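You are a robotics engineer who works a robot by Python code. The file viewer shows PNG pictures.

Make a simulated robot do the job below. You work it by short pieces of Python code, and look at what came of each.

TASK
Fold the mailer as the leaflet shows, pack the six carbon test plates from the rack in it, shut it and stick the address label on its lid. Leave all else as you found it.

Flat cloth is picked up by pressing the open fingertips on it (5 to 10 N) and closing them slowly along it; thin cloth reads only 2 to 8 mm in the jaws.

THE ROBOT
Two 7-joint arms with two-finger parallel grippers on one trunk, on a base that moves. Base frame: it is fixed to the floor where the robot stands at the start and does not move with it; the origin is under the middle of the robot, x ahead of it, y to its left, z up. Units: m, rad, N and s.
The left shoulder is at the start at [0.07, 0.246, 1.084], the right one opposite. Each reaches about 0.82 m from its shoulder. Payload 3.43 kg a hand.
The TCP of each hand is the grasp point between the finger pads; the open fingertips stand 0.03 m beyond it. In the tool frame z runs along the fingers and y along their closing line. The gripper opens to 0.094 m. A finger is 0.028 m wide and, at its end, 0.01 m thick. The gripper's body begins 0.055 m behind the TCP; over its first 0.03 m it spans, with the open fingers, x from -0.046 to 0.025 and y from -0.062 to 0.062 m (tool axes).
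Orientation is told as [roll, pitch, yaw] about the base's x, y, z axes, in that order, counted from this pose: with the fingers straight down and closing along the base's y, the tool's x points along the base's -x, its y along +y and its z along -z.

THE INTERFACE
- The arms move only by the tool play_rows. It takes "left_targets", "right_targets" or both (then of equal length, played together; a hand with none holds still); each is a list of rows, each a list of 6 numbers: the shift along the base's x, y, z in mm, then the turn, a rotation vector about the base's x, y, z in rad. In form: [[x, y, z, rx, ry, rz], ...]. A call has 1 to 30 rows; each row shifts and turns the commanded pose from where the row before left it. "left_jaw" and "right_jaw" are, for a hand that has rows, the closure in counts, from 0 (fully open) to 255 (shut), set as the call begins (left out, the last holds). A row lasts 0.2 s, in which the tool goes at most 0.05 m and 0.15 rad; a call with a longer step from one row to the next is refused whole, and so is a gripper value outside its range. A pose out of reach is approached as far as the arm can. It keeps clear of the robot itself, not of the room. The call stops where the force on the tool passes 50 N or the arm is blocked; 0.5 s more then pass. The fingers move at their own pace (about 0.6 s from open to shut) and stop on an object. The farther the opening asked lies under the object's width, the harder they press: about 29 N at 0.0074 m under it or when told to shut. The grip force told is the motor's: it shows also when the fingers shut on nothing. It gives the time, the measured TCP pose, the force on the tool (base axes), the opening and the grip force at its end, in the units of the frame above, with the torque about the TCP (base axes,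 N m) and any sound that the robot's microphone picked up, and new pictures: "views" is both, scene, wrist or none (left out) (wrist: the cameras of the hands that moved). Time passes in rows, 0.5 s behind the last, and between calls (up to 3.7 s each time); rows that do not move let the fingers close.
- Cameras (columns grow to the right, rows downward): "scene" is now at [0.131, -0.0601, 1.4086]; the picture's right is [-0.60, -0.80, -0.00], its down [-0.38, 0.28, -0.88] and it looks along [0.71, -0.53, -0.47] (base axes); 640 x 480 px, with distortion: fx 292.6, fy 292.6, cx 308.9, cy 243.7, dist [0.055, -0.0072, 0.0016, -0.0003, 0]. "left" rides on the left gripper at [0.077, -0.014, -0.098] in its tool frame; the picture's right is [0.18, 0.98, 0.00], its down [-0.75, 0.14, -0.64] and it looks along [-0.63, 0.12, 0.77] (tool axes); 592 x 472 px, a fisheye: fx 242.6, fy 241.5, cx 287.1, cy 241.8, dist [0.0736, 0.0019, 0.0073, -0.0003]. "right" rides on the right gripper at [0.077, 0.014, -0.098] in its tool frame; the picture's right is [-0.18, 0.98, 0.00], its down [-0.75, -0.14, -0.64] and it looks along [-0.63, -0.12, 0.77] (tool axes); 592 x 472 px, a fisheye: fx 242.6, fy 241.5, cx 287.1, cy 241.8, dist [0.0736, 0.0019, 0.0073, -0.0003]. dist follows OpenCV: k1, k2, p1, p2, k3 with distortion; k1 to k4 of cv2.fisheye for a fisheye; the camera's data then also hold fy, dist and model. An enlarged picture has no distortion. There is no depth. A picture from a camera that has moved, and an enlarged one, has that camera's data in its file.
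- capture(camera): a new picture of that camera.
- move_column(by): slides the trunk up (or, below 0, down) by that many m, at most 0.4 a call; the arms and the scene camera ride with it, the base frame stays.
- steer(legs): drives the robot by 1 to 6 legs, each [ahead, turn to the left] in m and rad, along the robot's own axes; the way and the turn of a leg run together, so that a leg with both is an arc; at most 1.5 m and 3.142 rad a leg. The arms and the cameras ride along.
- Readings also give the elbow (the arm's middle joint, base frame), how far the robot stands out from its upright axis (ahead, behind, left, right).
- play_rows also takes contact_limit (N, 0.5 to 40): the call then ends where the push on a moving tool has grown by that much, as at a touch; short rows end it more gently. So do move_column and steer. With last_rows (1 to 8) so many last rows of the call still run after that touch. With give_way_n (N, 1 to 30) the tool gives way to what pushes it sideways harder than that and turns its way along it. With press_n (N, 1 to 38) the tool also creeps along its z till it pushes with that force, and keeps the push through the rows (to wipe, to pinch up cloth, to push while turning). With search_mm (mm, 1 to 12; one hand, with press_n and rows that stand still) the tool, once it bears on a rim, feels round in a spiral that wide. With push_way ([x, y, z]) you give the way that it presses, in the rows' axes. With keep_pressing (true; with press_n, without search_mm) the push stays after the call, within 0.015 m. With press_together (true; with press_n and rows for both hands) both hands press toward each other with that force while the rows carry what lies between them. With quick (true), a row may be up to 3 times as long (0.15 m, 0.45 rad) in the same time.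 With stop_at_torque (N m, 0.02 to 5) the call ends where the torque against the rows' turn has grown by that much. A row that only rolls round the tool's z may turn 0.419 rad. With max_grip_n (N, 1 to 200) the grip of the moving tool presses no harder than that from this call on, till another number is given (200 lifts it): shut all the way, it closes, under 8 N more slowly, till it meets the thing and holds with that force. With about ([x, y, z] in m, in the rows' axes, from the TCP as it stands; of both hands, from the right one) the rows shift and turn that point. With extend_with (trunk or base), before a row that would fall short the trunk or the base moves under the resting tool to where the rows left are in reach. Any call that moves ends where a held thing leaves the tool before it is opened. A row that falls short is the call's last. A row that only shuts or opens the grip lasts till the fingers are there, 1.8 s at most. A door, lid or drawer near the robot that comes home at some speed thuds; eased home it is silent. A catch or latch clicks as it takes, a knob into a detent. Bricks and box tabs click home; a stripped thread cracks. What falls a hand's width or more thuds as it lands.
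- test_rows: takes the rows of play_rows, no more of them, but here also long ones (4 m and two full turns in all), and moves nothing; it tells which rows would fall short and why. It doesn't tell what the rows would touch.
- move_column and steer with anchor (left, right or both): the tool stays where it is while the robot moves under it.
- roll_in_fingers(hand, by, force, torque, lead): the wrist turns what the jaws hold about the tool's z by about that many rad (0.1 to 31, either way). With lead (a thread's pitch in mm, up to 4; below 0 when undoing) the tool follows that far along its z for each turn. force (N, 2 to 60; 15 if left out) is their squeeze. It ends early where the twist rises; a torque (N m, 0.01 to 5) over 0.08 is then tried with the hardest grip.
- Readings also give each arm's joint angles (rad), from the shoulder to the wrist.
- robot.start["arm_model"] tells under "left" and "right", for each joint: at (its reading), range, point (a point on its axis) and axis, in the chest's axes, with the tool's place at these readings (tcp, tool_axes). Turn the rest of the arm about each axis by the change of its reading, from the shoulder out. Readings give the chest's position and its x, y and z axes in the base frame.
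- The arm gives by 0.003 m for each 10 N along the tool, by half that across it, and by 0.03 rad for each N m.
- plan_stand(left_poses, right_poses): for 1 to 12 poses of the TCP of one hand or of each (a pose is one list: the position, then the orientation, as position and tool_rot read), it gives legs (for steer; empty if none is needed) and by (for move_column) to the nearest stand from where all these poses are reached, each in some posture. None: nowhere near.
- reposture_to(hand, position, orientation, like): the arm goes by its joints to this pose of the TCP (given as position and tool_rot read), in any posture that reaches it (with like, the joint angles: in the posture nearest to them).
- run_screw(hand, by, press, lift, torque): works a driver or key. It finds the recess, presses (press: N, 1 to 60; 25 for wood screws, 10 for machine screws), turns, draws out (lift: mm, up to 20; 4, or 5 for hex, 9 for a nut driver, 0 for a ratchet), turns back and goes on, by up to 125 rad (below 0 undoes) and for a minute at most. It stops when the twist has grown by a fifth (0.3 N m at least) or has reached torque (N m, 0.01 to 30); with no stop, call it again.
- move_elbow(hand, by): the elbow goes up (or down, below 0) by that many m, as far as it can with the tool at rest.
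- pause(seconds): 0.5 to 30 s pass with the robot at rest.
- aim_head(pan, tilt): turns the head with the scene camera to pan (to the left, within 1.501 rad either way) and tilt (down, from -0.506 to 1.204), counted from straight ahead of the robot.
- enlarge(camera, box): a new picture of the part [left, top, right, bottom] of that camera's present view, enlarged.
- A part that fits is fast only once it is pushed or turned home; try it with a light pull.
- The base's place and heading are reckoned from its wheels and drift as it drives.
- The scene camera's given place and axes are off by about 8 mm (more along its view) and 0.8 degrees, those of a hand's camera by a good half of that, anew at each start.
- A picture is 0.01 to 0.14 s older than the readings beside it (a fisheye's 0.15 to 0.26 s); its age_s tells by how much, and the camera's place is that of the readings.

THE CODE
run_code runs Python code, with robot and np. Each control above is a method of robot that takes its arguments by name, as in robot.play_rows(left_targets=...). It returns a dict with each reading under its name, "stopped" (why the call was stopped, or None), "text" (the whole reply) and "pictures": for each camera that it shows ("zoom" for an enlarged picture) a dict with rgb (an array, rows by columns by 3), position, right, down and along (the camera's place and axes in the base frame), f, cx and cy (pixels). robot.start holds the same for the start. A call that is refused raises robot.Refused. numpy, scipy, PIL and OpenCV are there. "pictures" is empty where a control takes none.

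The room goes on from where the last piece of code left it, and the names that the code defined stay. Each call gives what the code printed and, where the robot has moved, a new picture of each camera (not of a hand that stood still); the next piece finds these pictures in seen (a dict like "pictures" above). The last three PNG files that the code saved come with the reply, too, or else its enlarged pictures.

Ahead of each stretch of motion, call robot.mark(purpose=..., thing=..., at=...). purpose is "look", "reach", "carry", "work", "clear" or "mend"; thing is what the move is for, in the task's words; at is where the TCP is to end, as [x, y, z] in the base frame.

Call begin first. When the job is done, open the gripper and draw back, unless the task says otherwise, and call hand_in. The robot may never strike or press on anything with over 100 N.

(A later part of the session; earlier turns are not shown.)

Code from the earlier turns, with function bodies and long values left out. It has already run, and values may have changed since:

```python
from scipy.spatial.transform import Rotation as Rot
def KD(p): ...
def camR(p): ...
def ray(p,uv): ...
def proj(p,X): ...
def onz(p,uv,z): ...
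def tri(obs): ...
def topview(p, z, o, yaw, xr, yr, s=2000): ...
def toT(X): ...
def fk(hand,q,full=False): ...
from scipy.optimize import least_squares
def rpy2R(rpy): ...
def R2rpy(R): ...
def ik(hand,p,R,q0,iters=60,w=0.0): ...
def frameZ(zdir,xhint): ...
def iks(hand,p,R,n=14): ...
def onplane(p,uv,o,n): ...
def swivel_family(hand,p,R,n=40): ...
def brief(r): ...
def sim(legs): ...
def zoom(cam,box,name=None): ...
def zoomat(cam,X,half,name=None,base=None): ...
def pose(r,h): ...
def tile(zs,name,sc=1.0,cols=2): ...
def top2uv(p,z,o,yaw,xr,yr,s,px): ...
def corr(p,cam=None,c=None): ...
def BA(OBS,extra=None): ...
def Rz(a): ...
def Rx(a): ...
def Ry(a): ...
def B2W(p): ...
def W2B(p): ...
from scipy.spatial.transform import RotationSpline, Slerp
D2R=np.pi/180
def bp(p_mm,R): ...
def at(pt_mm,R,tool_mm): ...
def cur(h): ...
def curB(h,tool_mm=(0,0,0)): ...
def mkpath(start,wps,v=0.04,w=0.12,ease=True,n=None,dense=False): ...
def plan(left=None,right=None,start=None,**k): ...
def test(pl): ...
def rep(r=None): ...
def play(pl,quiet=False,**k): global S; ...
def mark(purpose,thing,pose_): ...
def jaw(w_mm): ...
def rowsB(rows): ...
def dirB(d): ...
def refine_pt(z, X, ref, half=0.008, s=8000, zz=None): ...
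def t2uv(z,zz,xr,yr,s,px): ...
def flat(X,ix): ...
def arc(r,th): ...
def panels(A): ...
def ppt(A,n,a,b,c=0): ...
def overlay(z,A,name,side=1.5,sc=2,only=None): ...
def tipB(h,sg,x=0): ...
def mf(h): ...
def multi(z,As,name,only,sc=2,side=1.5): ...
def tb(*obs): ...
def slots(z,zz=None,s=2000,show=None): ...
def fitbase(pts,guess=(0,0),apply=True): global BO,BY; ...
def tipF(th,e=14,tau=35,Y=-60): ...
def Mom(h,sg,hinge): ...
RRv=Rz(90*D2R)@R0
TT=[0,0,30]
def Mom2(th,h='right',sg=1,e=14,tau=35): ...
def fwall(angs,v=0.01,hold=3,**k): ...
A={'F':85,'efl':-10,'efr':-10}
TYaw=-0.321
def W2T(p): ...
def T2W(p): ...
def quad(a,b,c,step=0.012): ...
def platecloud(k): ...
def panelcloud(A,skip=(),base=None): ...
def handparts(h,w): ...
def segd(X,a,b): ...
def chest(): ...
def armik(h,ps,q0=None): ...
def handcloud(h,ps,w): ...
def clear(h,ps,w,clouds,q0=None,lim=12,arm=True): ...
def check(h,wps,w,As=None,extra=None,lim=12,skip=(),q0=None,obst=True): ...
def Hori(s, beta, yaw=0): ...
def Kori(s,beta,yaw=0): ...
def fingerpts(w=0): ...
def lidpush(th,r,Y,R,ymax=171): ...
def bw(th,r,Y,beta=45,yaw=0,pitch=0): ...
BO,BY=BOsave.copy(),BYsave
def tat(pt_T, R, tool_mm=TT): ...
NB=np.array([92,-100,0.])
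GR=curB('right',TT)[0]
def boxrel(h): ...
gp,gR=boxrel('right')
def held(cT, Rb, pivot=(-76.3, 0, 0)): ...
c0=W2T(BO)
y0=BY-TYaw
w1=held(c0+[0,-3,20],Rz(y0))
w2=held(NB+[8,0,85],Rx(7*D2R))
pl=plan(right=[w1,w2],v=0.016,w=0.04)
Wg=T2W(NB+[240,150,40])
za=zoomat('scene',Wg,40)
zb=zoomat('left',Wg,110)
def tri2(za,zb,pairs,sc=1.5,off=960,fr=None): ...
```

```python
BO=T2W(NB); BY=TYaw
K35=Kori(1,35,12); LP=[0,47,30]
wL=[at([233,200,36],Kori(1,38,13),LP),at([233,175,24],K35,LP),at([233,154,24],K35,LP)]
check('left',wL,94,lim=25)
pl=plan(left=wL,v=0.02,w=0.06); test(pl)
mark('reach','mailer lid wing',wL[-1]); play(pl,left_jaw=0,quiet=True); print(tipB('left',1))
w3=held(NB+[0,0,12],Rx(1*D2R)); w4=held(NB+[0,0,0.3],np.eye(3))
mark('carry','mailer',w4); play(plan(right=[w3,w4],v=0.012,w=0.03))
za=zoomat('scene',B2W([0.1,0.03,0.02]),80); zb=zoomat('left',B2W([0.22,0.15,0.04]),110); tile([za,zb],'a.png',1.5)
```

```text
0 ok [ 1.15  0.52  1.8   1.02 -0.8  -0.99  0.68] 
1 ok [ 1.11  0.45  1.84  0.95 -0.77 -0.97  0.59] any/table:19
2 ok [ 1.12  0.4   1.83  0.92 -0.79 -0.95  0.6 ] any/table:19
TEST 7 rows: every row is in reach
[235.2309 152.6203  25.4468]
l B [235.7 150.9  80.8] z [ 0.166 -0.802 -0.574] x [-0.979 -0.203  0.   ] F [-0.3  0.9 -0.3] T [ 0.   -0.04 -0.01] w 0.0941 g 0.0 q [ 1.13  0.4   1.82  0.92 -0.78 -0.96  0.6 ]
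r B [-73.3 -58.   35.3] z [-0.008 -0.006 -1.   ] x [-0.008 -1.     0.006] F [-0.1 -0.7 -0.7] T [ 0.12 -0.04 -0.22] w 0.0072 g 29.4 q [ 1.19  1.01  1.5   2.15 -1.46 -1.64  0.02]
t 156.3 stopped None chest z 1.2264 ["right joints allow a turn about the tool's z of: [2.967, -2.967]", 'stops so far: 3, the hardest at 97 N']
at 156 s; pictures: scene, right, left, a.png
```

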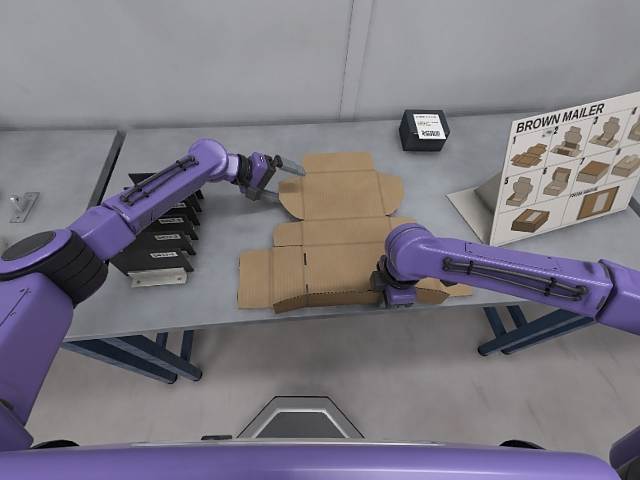

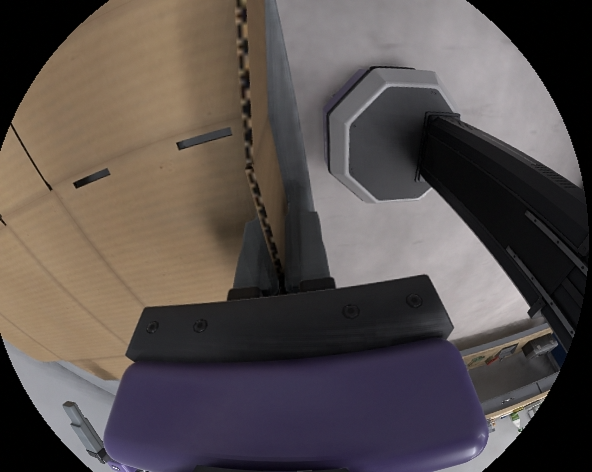

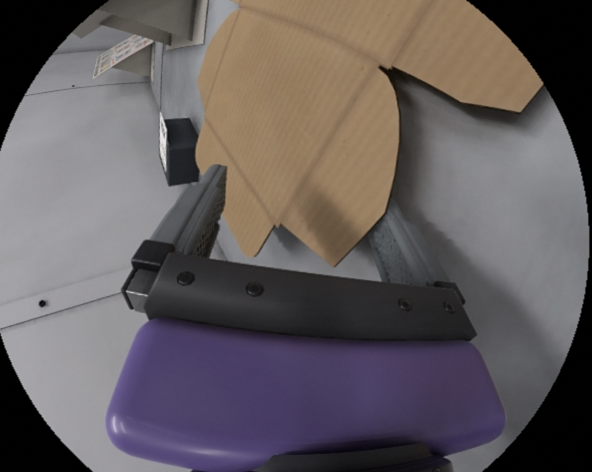

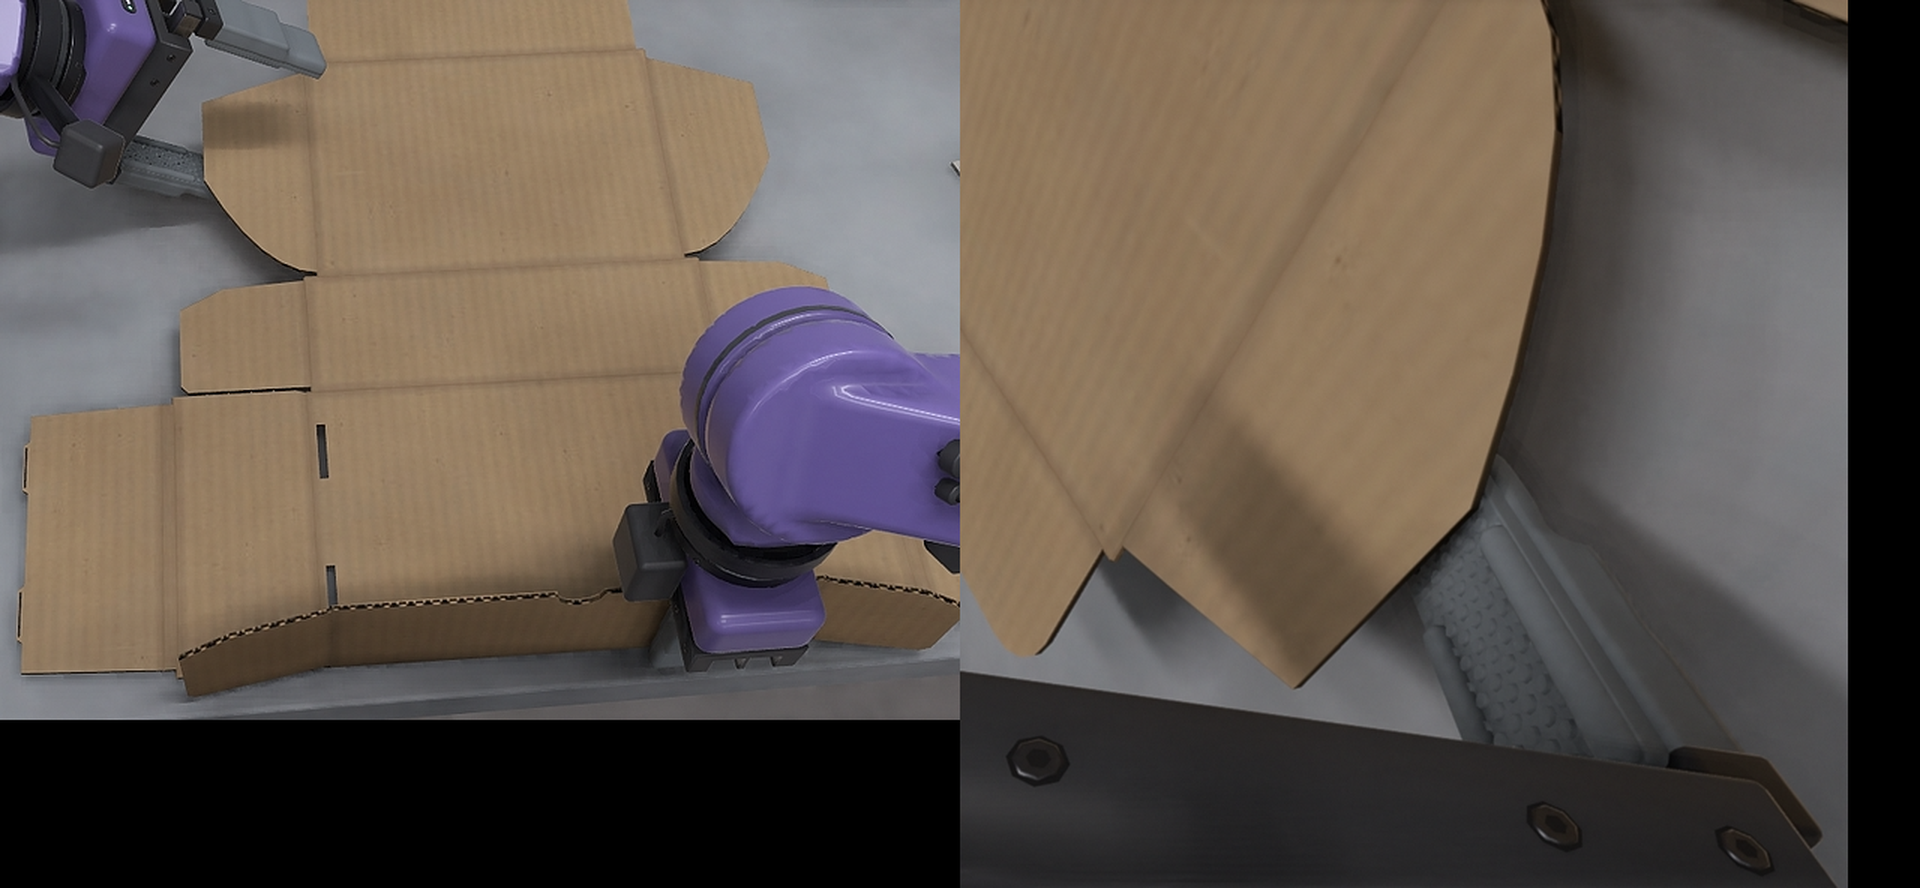

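```python
mark('reach','hold the mailer base',at([-36,-55,0],RRv,TT))
play({'right_targets':rowsB([[0,0,3,0,0,0],[1,0,6,0,0,0]])},right_jaw=jaw(28),quiet=True)
play(plan(right=[at([-50,-56,17],RRv,TT),at([-36,-55,15],RRv,TT)],v=0.012),right_jaw=0,quiet=True)
za=zoomat('scene',B2W([0.1,0.03,0.02]),80); zb=zoomat('left',B2W([0.22,0.15,0.04]),110); tile([za,zb],'a.png',1.5); rep()
```

```text
l B [235.8 150.9  80.7] z [ 0.169 -0.803 -0.572] x [-0.978 -0.207 -0.   ] F [ 0.6 -0.2 -0.9] T [-0.01 -0.01  0.  ] w 0.0941 g 0.0 q [ 1.13  0.39  1.83  0.91 -0.78 -0.96  0.6 ]
r B [-36.9 -55.7  42.7] z [ 0.005  0.    -1.   ] x [ 0. -1.  0.] F [-1.5  0.3 -0.8] T [-0.01 -0.01  0.  ] w 0.0937 g 0.1 q [ 1.21  0.95  1.54  2.04 -1.42 -1.65 -0.03]
t 158.7 stopped None chest z 1.2289 ["right joints allow a turn about the tool's z of: [2.967, -2.967]", 'stops so far: 3, the hardest at 97 N']
at 159 s; pictures: scene, right, a.png
```

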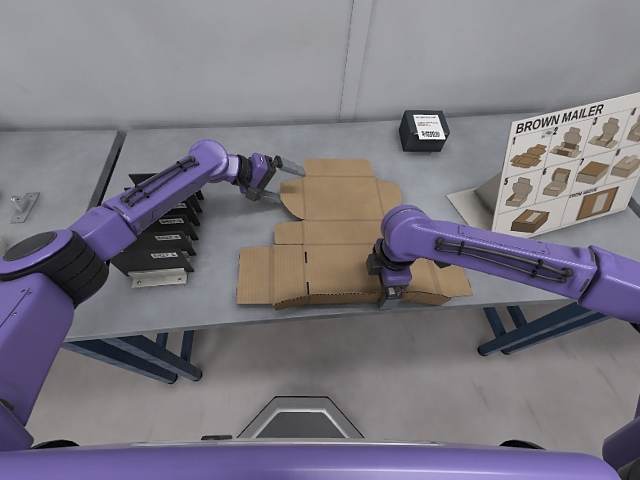

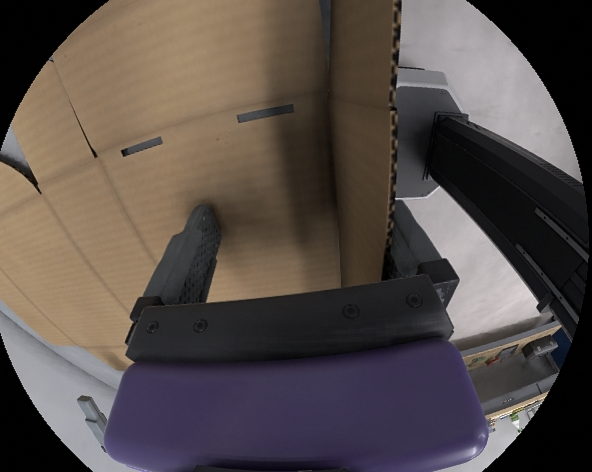

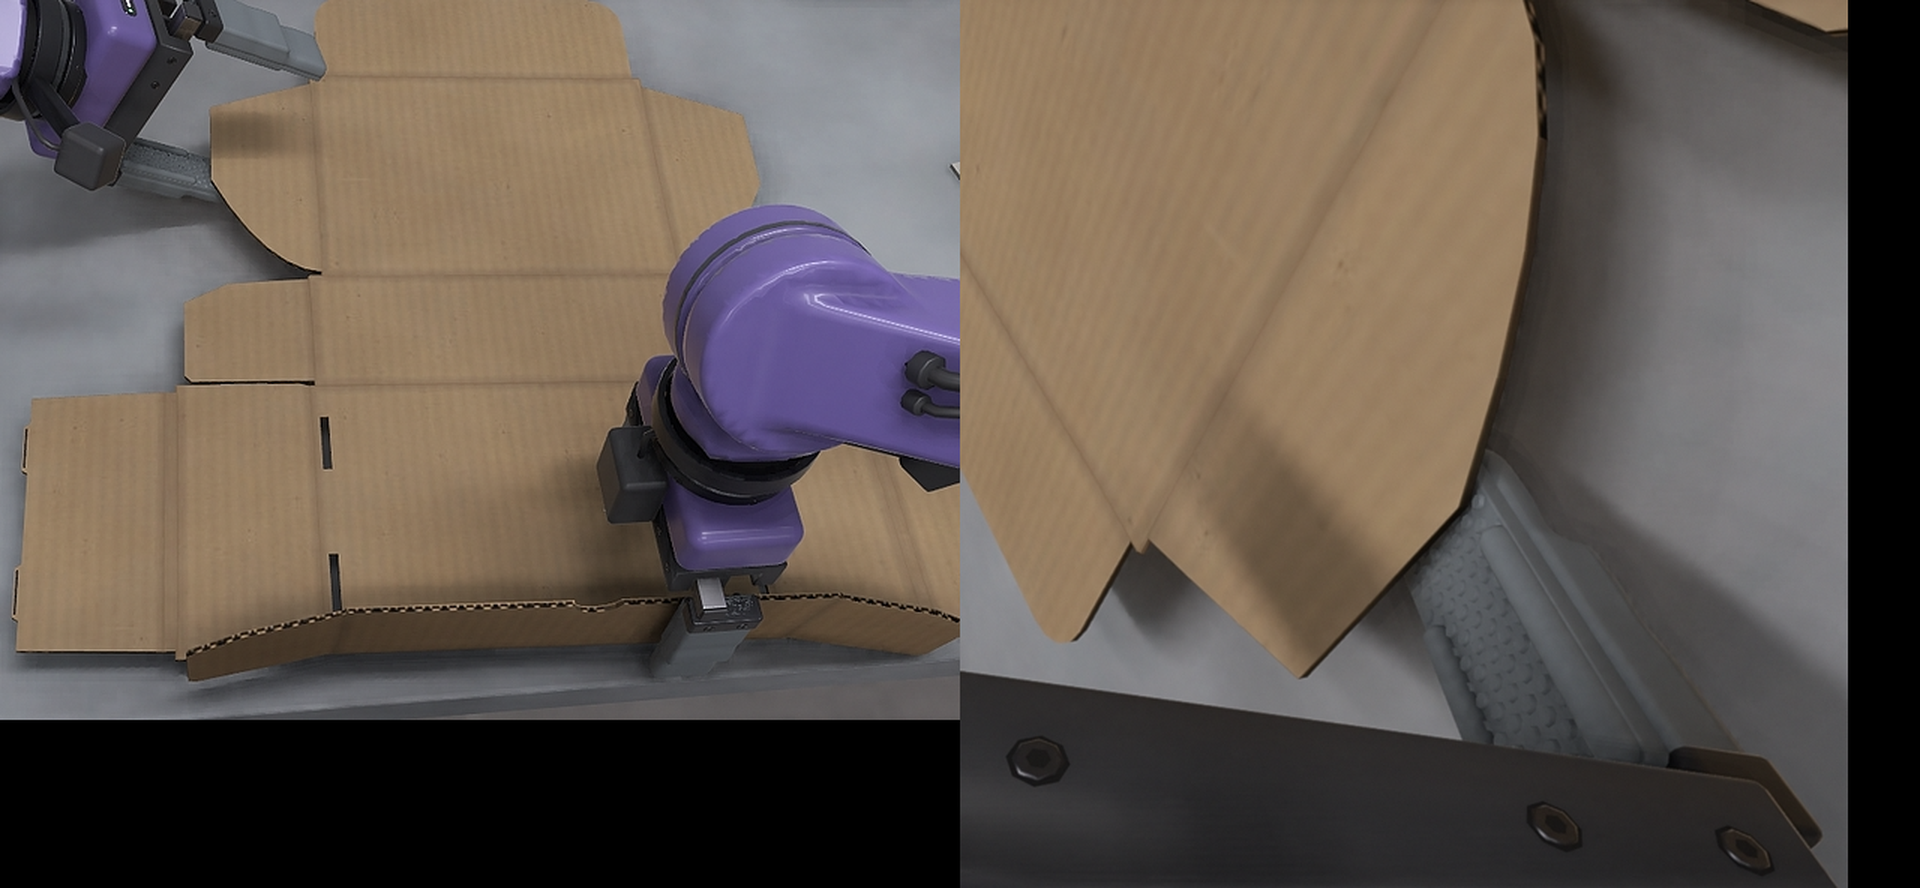

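```python
mark('work','hold the mailer base',at([-36,-55,0],RRv,TT))
play({'right_targets':rowsB([[0,0,-4,0,0,0],[0,0,-4,0,0,0],[0,0,-3,0,0,0]])},quiet=True)
play({'right_targets':[[0]*6]*4},press_n=15,keep_pressing=True,quiet=True)
zd=curB('left')[1][:,2]
mark('reach','mailer lid wing',cur('left'))
play({'left_targets':rowsB([np.r_[zd*4,0,0,0]]*3)})
za=zoomat('scene',B2W([0.06,0.03,0.02]),80); sl=slots(za); print(sl,slots(zoom('right',[60,10,420,300]))); zb=zoomat('left',B2W([0.22,0.15,0.04]),110); tile([za,zb],'a.png',1.5)
```

```text
l B [235.1 143.5  74.8] z [ 0.167 -0.8   -0.576] x [-0.979 -0.203 -0.003] F [ 0.1  3.6 -0.7] T [ 0.12 -0.02 -0.01] w 0.0941 g 0.1 q [ 1.13  0.36  1.82  0.87 -0.78 -0.95  0.58]
r B [-37.4 -56.1  28.1] z [ 0.027 -0.001 -1.   ] x [-0.006 -1.     0.001] F [ 0.3 -3.3 14.6] T [-0.04 -0.47 -0.22] w 0.0936 g 0.1 q [ 1.19  0.94  1.52  2.02 -1.48 -1.6  -0.04]
t 162.1 stopped None chest z 1.2293 ['right_still pressing with: 15', "left joints allow a turn about the tool's z of: [3.665, -2.967]", 'stops so far: 3, the hardest at 97 N']
[[ 52.1545 106.7528]
 [-26.618  109.9952]] [[  44.6621 -115.9346]
 [ -34.9083 -112.5813]]
at 162 s; pictures: scene, right, left, a.png
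```

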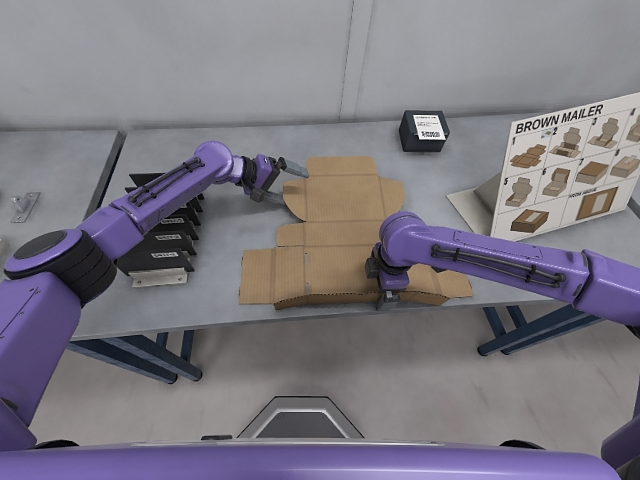

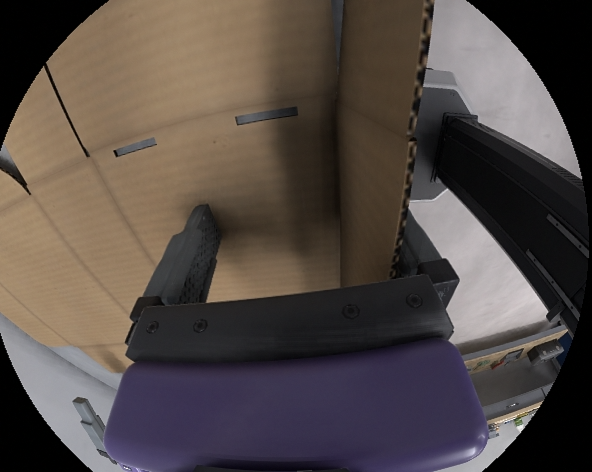

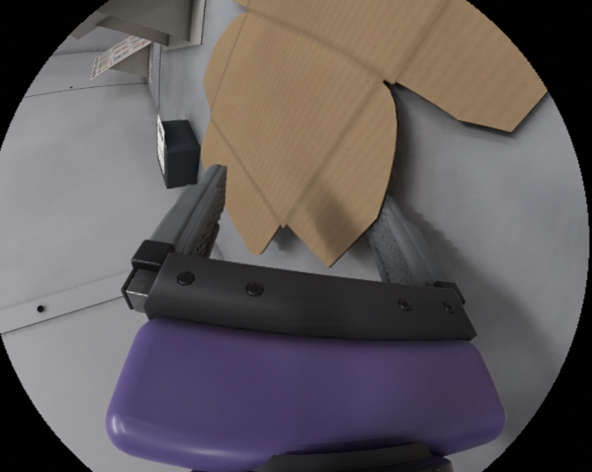

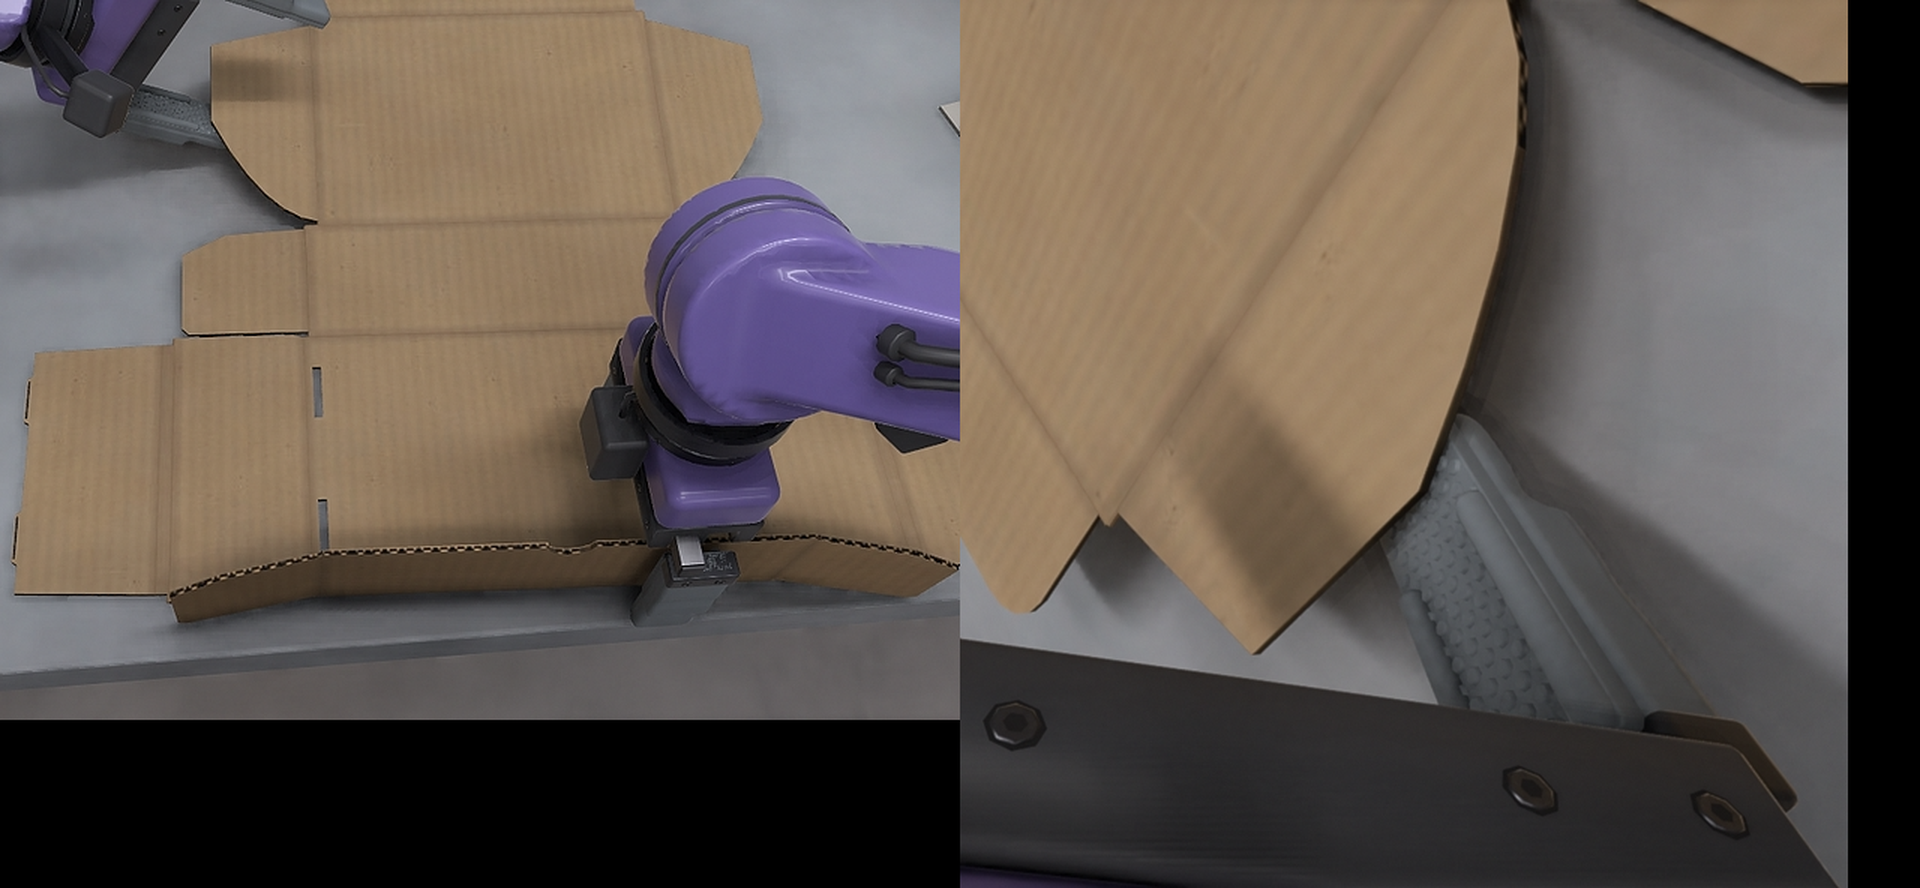

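```python
fitbase(np.array([[52.15,106.75],[43.4,-115.4],[-36.2,-112.1]]),(8,-3))
X=tri2(za,zb,[((213,123),(1421,491)),((210,46),(1253,653)),((312,25),(1110,524))])
p,R=cur('left'); print('corner in tool',np.round((X[0]-p)@R*1000,1)); rep()
Cw=W2B(X[0])*1000; Ct=(X[0]-p)@R*1000; RL0=curB('left')[1]
th0=np.degrees(np.arctan2(Cw[2],Cw[0]-76.3)); r0=np.hypot(Cw[2],Cw[0]-76.3); print(th0,r0)
```

```text
shift [ 7.6426 -2.5725] turn deg -2.130983711601652 res [ 0.2  0.7  0.7 -0.2 -0.9 -0.5]
[214.4 166.4  26.8] err 0.8
[262.4 167.6  41.5] err 0.2
[296.4 104.3  26.4] err 2.0
corner in tool [ 4.6 46.9 16.8]
l B [221.9 154.5  74.8] z [ 0.197 -0.793 -0.576] x [-0.971 -0.239 -0.003] F [-0.1  3.6 -0.7] T [ 0.12 -0.02 -0.01] w 0.0941 g 0.1 q [ 1.13  0.36  1.82  0.87 -0.78 -0.95  0.58]
r B [-43.  -55.1  28.1] z [ 0.027 -0.    -1.   ] x [ 0.031 -1.     0.001] F [ 0.4 -3.3 14.6] T [-0.03 -0.47 -0.22] w 0.0936 g 0.1 q [ 1.19  0.94  1.52  2.02 -1.48 -1.6  -0.04]
t 162.1 stopped None chest z 1.2293 ['right_still pressing with: 15', "left joints allow a turn about the tool's z of: [3.665, -2.967]", 'stops so far: 3, the hardest at 97 N']
10.963817193379455 140.71334910520633
at 162 s; pictures: none, as the robot has not moved
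```

```python
Cf=Ct+np.array([-18.6,0,-4.5]); Cf_b=Cw+RL0@(Cf-Ct)
def lidarc(th,extra,dY=0,dr=0):
    Rr=Ry(-(th-th0)*D2R); hinge=np.array([76.3,0,-1.5])
    c=hinge+Rr@(Cw-hinge); er=np.array([np.cos(th*D2R),0,np.sin(th*D2R)])
    return at(c+[0,dY,0]+dr*er,Ry(-extra*D2R)@Rr@RL0,Ct)
seq=[(16,4,0.5),(22,8,0.8),(30,9,0.8),(40,9,0.5),(50,7,0.3),(60,2,0),(70,-5,0),(80,-11,0),(88,-16,0)]
wps=[lidarc(*s) for s in seq]
check('left',wps,94,[dict(A,B=s[0]) for s in seq],extra={'R':handcloud('right',cur('right'),94)},skip=('base',),lim=20)
test(plan(left=wps,v=0.03))
def MB(h='left',tool=None):
    p=curB(h,Ct if tool is None else tool)[0]; F=-mf(h); return round(((p[0]-76.3)*F[2]-(p[2]+1.5)*F[0])/1000,3), round(np.degrees(np.arctan2(p[2]+1.5,p[0]-76.3)),1)
mark('work','mailer back wall',wps[-1])
pl=plan(left=wps[:3],v=0.009,w=0.06,ease=False); pl['left_targets']+=[[0]*6]*2
play(pl,quiet=True); print(mf('left'),MB(),mf('right'))
zb=zoomat('left',cur('left')[0]+cur('left')[1]@Ct/1000,110); za=zoomat('scene',B2W([0.06,0.03,0.04]),80);tile([za,zb],'a.png',1.5)
```

```text
0 ok [ 1.1   0.47  1.8   1.09 -0.9  -0.76  0.52] tip+/wl:-3 fing+/wl:1
1 ok [ 1.07  0.57  1.79  1.28 -1.04 -0.56  0.45] tip+/wl:-2 fing+/wl:1
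2 ok [ 1.07  0.65  1.76  1.45 -1.2  -0.39  0.42] tip+/wl:-2 fing+/wl:1
3 ok [ 1.12  0.74  1.65  1.61 -1.48 -0.16  0.51] tip+/wl:-2 fing+/wl:1
4 ok [ 0.84  0.76  1.94  1.74 -1.97 -0.22  0.74] tip+/wl:-2 fing+/wl:1
5 ok [ 0.69  0.78  2.09  1.86 -2.2  -0.25  0.83] tip+/wl:-2 fing+/wl:1
6 ok [ 0.55  0.78  2.2   1.96 -2.33 -0.29  0.87] tip+/wl:-3 fing+/wl:1
7 ok [ 0.41  0.78  2.29  2.05 -2.47 -0.29  0.88] tip+/wl:-3 fing+/wl:1
8 ok [ 0.3   0.77  2.35  2.11 -2.57 -0.27  0.86] tip+/wl:-4 fing+/wl:1
TEST 12 rows: every row is in reach
[ 0.61  0.16 -1.77] (np.float64(0.261), np.float64(30.0)) [ 1.16 -1.61 14.9 ]
at 164 s; pictures: scene, left, a.png
```

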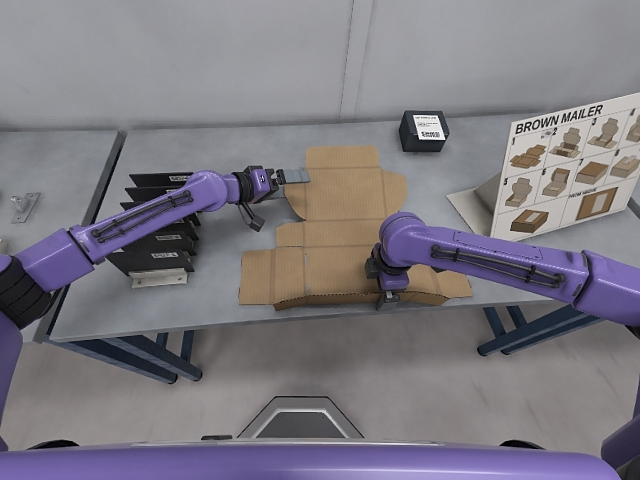

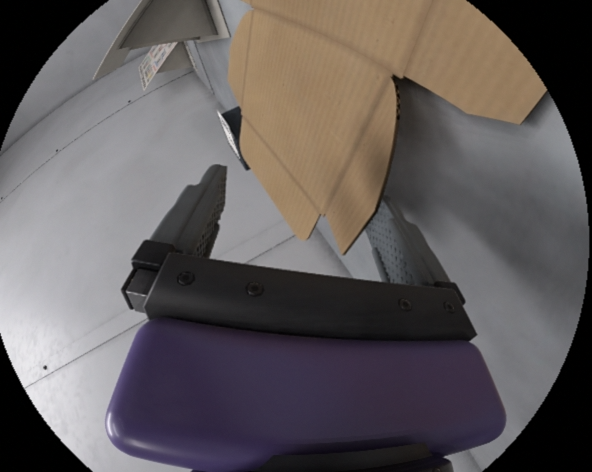

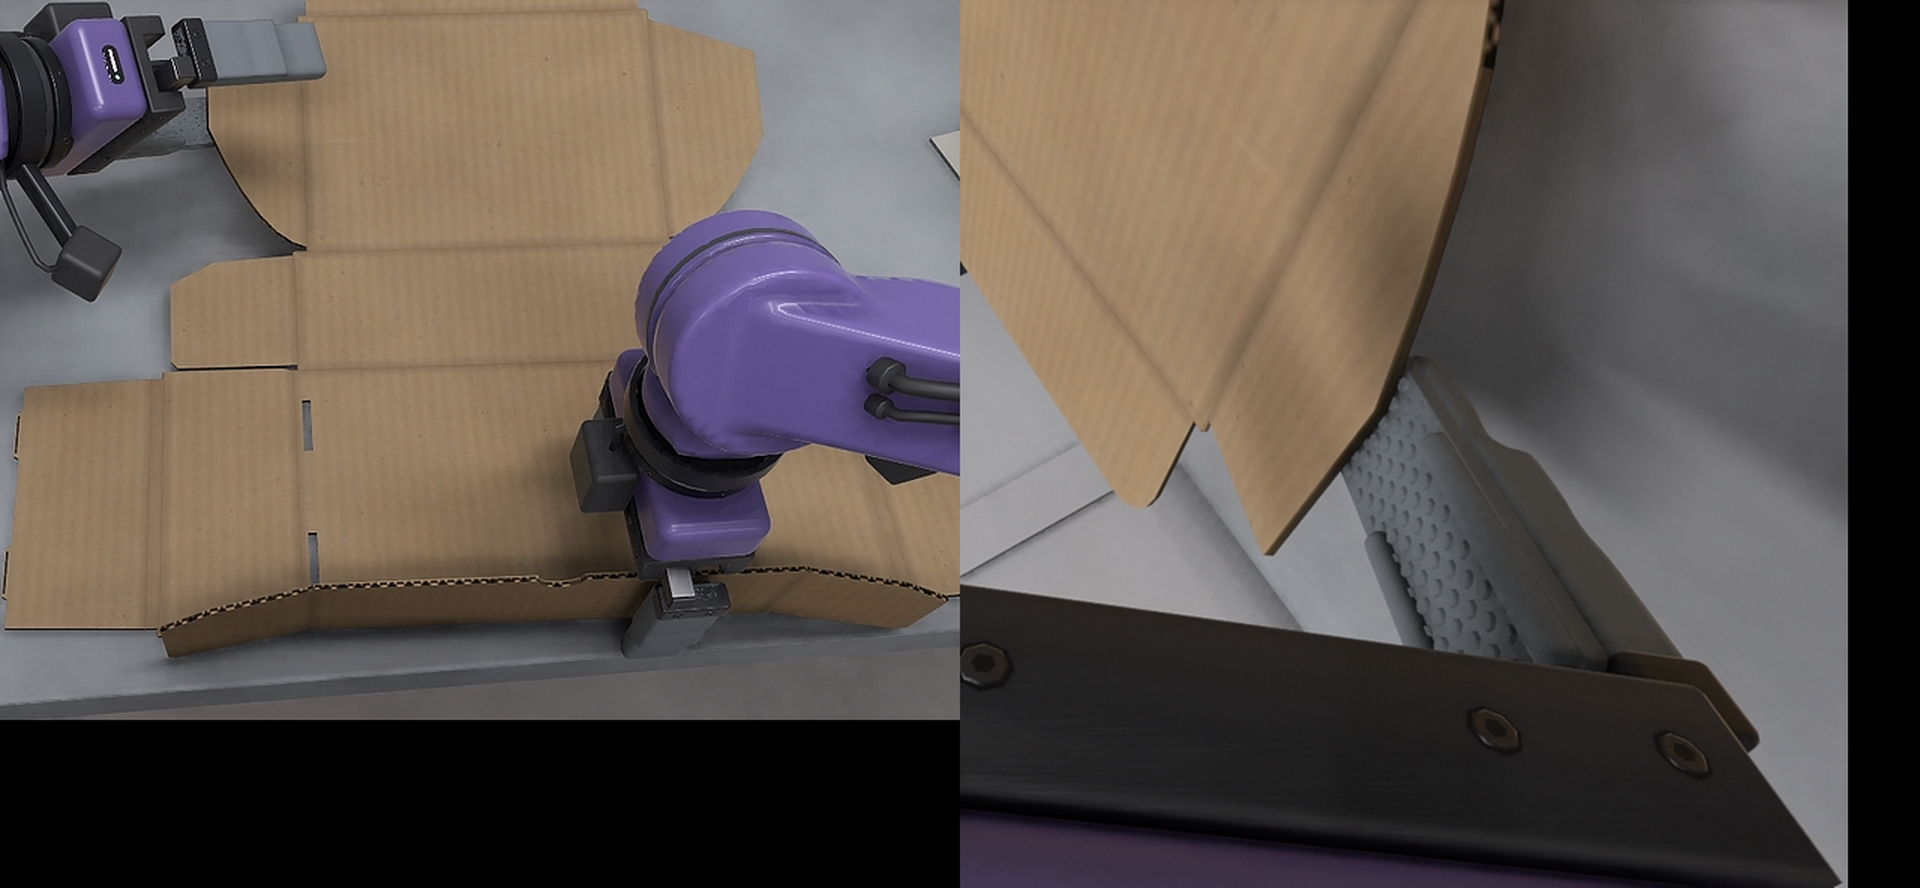

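```python
seq=[(40,9,0),(48,8,-0.5),(56,5,-0.8)]
pl=plan(left=[lidarc(*s) for s in seq],v=0.009,w=0.06,ease=False); pl['left_targets']+=[[0]*6]*2
play(pl); print(mf('left'),MB(),mf('right'))
zb=zoomat('left',cur('left')[0]+cur('left')[1]@Ct/1000,110); za=zoomat('scene',B2W([0.06,0.03,0.08]),80);tile([za,zb],'a.png',1.5)
```

```text
l B [121.8 154.5 153.5] z [ 0.567 -0.794 -0.219] x [-0.623 -0.24  -0.745] F [ 0.3 -0.1  0.6] T [0.01 0.03 0.  ] w 0.0941 g 0.0 q [ 0.78  0.79  1.99  1.82 -2.21 -0.21  0.9 ]
r B [-43.5 -54.8  28. ] z [ 0.028  0.001 -1.   ] x [ 0.038 -0.999  0.   ] F [ 1.1 -1.3 14.4] T [ 0.02 -0.47  0.03] w 0.0941 g 0.4 q [ 1.19  0.94  1.52  2.02 -1.49 -1.6  -0.05]
t 167.4 stopped None chest z 1.228 ['left_mean force: [-0.17, -0.14, 0.07]', 'right_mean force: [0.63, -1.93, 14.23]', 'right_still pressing with: 15', "left joints allow a turn about the tool's z of: [4.538, -2.618]", 'stops so far: 3, the hardest at 97 N']
[-0.11 -0.19  0.07] (np.float64(-0.018), np.float64(56.8)) [ 1.27 -1.59 14.23]
at 167 s; pictures: scene, left, a.png
```

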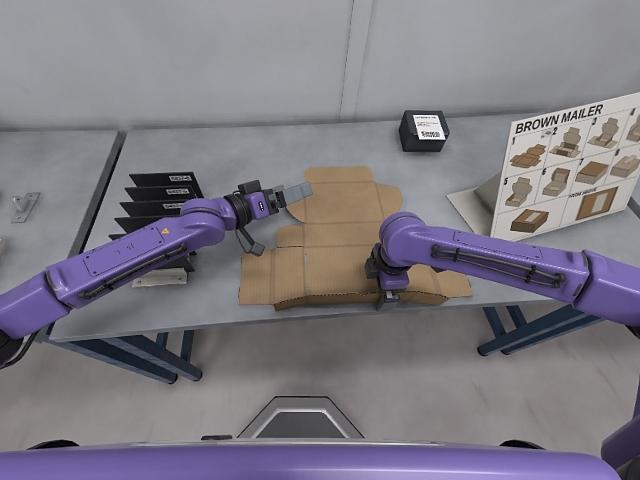

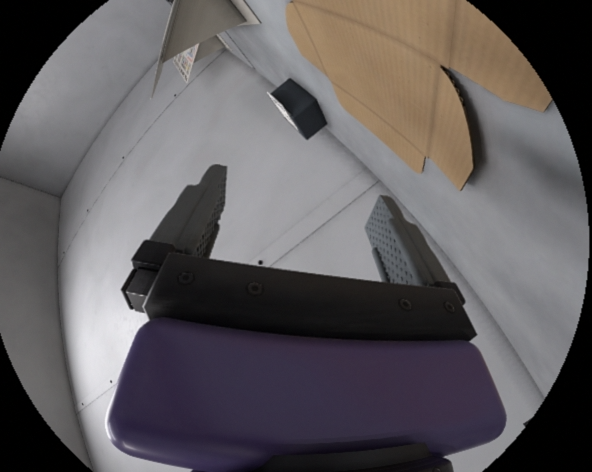

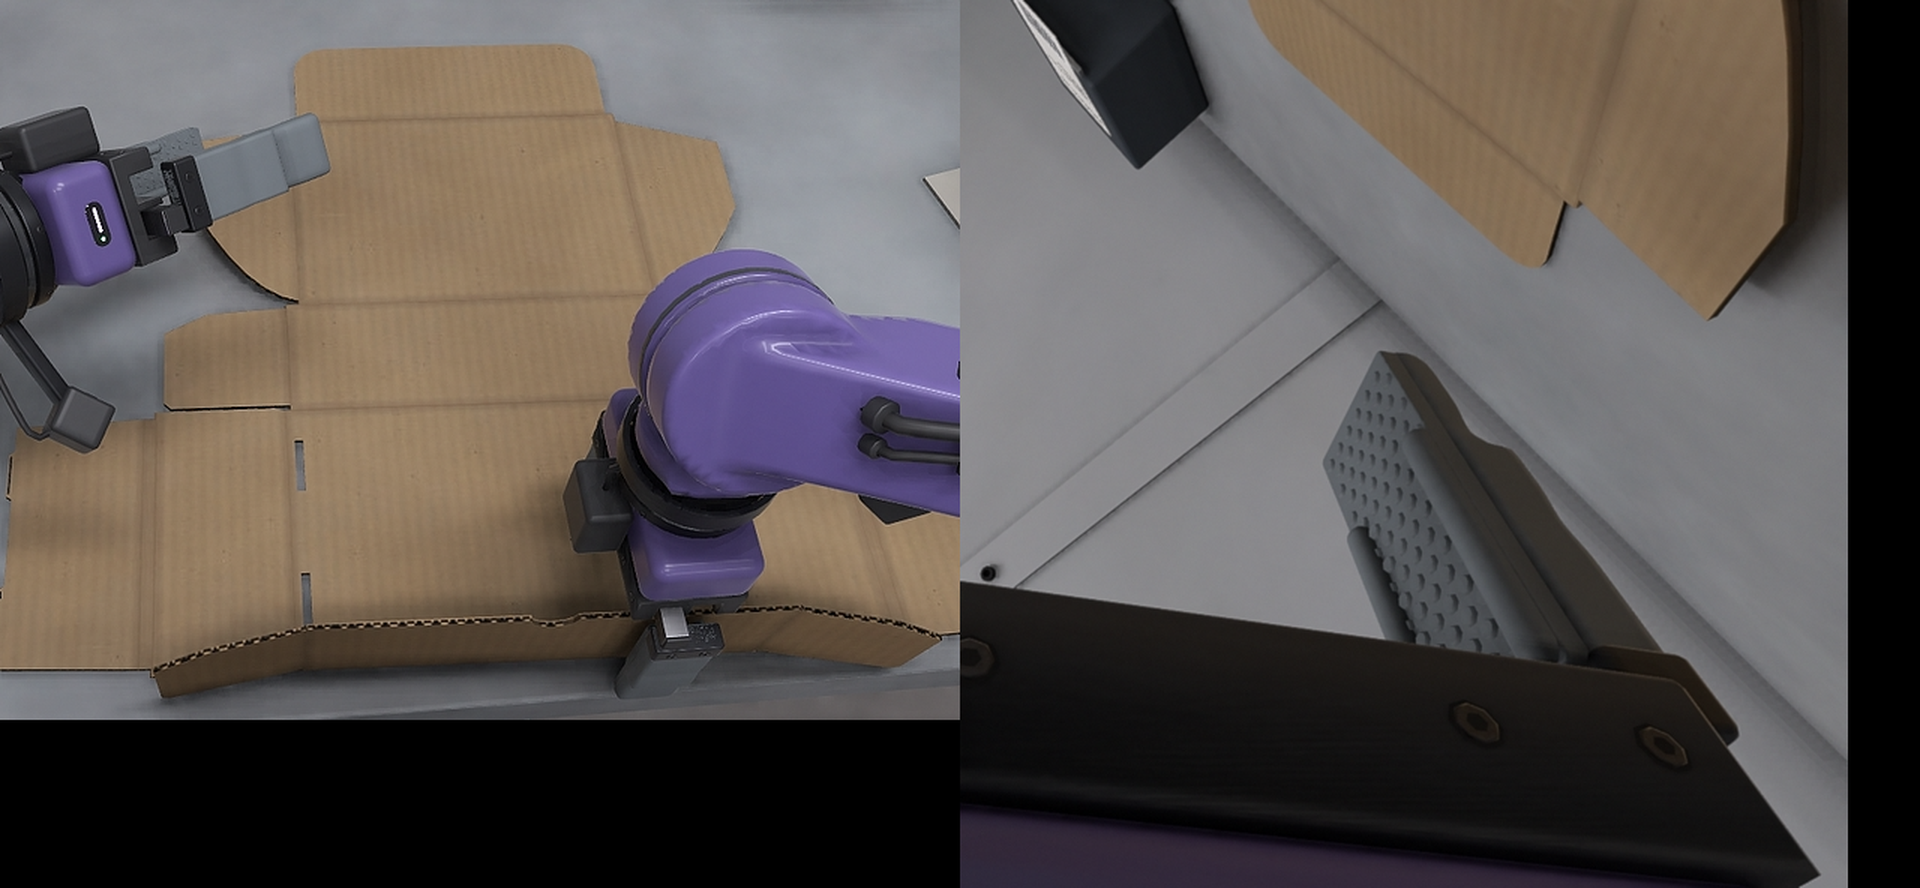

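```python
za=zoomat('scene',B2W([0.24,0.10,0.02]),40); zb=zoomat('left',B2W([0.25,0.14,0.01]),70); tile([za,zb],'a.png',1.5)
```

```text
at 167 s; pictures: a.png
```

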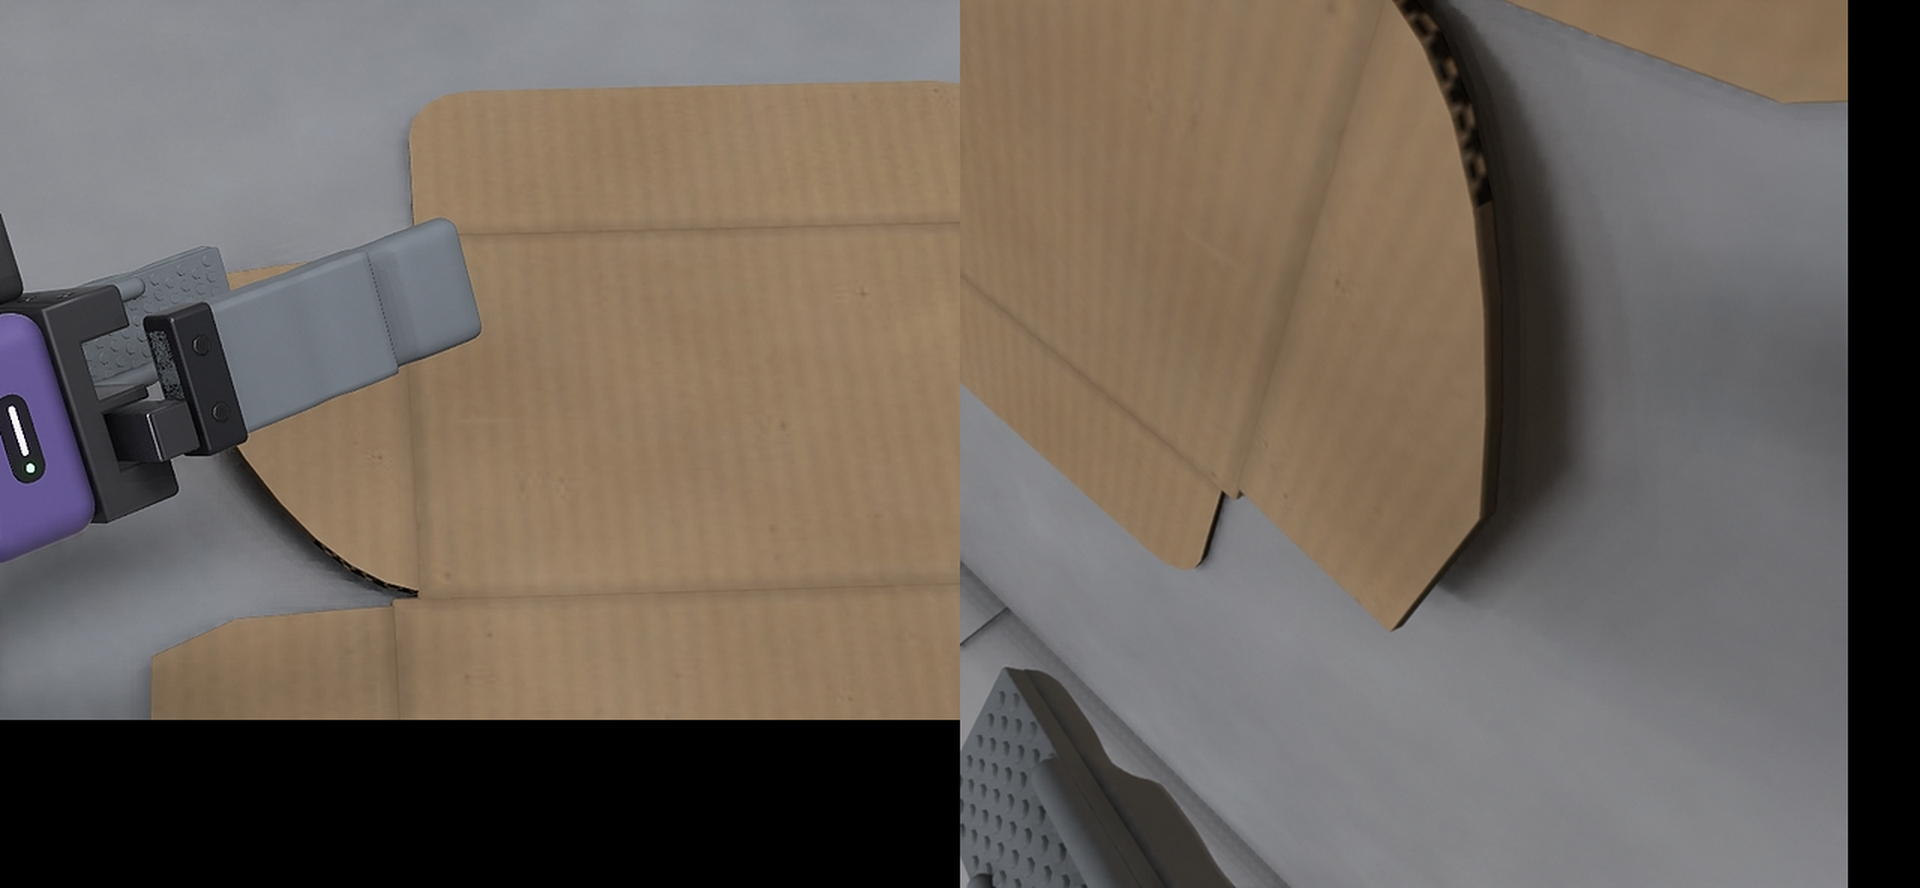

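```python
def fitA(A0,keys,obs,base=False,prior=30):
    ob=[(corr(z),np.array(uv,float),n,pt) for z,uv,n,pt in obs]
    def res(x):
        A_=dict(A0,**dict(zip(keys,x))); Pn=panels(A_); out=[]
        for zc,uv,n,pt in ob:
            X=(Pn[n][0]@np.r_[pt,1])[:3]
            if base: X=Rz(x[-1]*D2R)@X+[x[-3],x[-2],0]
            Xw=B2W(X/1000); d=ray(zc,uv)[0]; v=Xw-zc['position']; out+=list((v-d*(v@d))*1000)
        out+=[(x[i]-A0.get(k,0))/prior for i,k in enumerate(keys)]
        if base: out+=list(x[-3:]/[10,10,5])
        return np.array(out)
    s=least_squares(res,[A0.get(k,0) for k in keys]+([0,0,0] if base else []))
    print({k:round(float(v),1) for k,v in zip(keys+(['dx','dy','dyaw'] if base else []),s.x)},'res mm',np.round(np.linalg.norm(s.fun[:3*len(ob)].reshape(-1,3),axis=1),1))
    return dict(A0,**dict(zip(keys,map(float,s.x)))),s.x
def Lp(x,y): return (x/1.5,y/1.5)
def Rp(x,y): return ((x-960)/1.5,y/1.5)
A1,_=fitA(A,['B','wl'],[(zb,Rp(1481,517),'wl',(64.5,63.5,1.5)),(zb,Rp(1392,630),'wl',(120.5,63.5,1.5)),(zb,Rp(1236,497),'lid',(149,107,1.5)),(za,Lp(395,600),'B',(72.6,115,1.5)),(za,Lp(153,657),'ebl',(55,71.6,1.5))],base=True)
print(ppt(A1,'wl',64.5,63.5,-1.5),ppt(A1,'wl',120.5,63.5,-1.5))
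```

```text
{'B': -0.4, 'wl': 13.6, 'dx': 0.4, 'dy': -0.7, 'dyaw': 0.2} res mm [0.6 0.6 0.2 0.3 0.4]
[213.4981 169.0833  10.8793] [269.4965 169.0833  10.4533]
at 167 s; pictures: none, as the robot has not moved
```

```python
A=dict(A,wl=13.6)
def wedge(g): g=g*D2R; return np.array([224,107+63.5*np.cos(g)+1.5*np.sin(g),-1.5+63.5*np.sin(g)-1.5*np.cos(g)])
gw=40*D2R; ew=np.array([0,np.cos(gw),np.sin(gw)]); nw=np.array([0,-np.sin(gw),np.cos(gw)])
Rfin=Rot.from_rotvec(nw*15*D2R).as_matrix()@Kori(1,40); Rent=Kori(1,38,15); print(Rfin[:,2])
Rmid=Slerp([0,1],Rot.from_matrix([Rent,Rfin]))([0.5]).as_matrix()[0]
ct=[14,9,22]
wE=[at([200,200,75],Ry(-20*D2R)@Kori(1,38,15),[14,9,30]),at([221,186,22],Rent,[14,9,30]),at([224,174,6.8],Rent,[14,9,30])]
wI=[at([224,163.5,6.3],Rent,[14,9,30])]
wA=[at(wedge(24),Rmid,ct),at(wedge(33),Rfin,ct)]
pf=np.array([0,107,-1.5])+ew*24; pA=W2B(wA[-1][0]+wA[-1][1]@[0,0,0.03])*1000
dist=((pA-pf)@ew)/(-Rfin[:,2]@ew); pf[0]=pA[0]+Rfin[0,2]*dist; wS=[at(pf,Rfin,TT)]; print(pA,pf,dist,(pA-pf)@nw)
check('left',wE+wI+wA+wS,18,[A]*4+[dict(A,wl=24),dict(A,wl=33),dict(A,wl=33)],lim=25,skip=('base',))
test(plan(left=wE+wI+wA+wS,v=0.03))
```

```text
[ 0.2588 -0.7399 -0.6209]
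[239.5935 152.1437  36.083 ] [248.9021 125.3851  13.9269] 35.9654289074185 -0.2275225336888572
0 ok [ 1.13  0.73  1.71  1.36 -0.92 -0.56  0.37] 
1 ok [ 1.15  0.4   1.71  0.78 -0.63 -0.98  0.48] wrist/plate5:15 any/table:17 tip+/wl:19 fore/plate5:24 tip-/wl:24 wrist/plate4:25
2 ok [ 1.14  0.32  1.72  0.67 -0.62 -1.    0.43] any/table:2 tip+/wl:8 tip-/wl:8 wrist/plate5:10 fing+/wl:19 fore/plate5:19 fing-/wl:20 fore/plate4:21 wrist/plate4:21
3 ok [ 1.14  0.3   1.72  0.66 -0.63 -0.98  0.43] any/table:1 tip+/wl:3 fing+/wl:8 tip-/wl:9 wrist/plate5:17 fing-/wl:18
4 ok [ 1.16  0.34  1.69  0.77 -0.69 -0.91  0.41] tip+/wl:1 fing+/wl:8 any/table:13 tip-/wl:13 fing-/wl:19
5 ok [ 1.17  0.38  1.67  0.86 -0.75 -0.84  0.39] tip+/wl:1 fing+/wl:9 tip-/wl:16 fing-/wl:19 any/table:22
6 ok [ 1.15  0.21  1.71  0.62 -0.71 -0.88  0.3 ] any/table:0 fing+/wl:1 tip+/wl:4 tip-/wl:12 fing-/wl:14 tip+/lid:22 tip-/lid:22
TEST 13 rows: every row is in reach
at 167 s; pictures: scene
```

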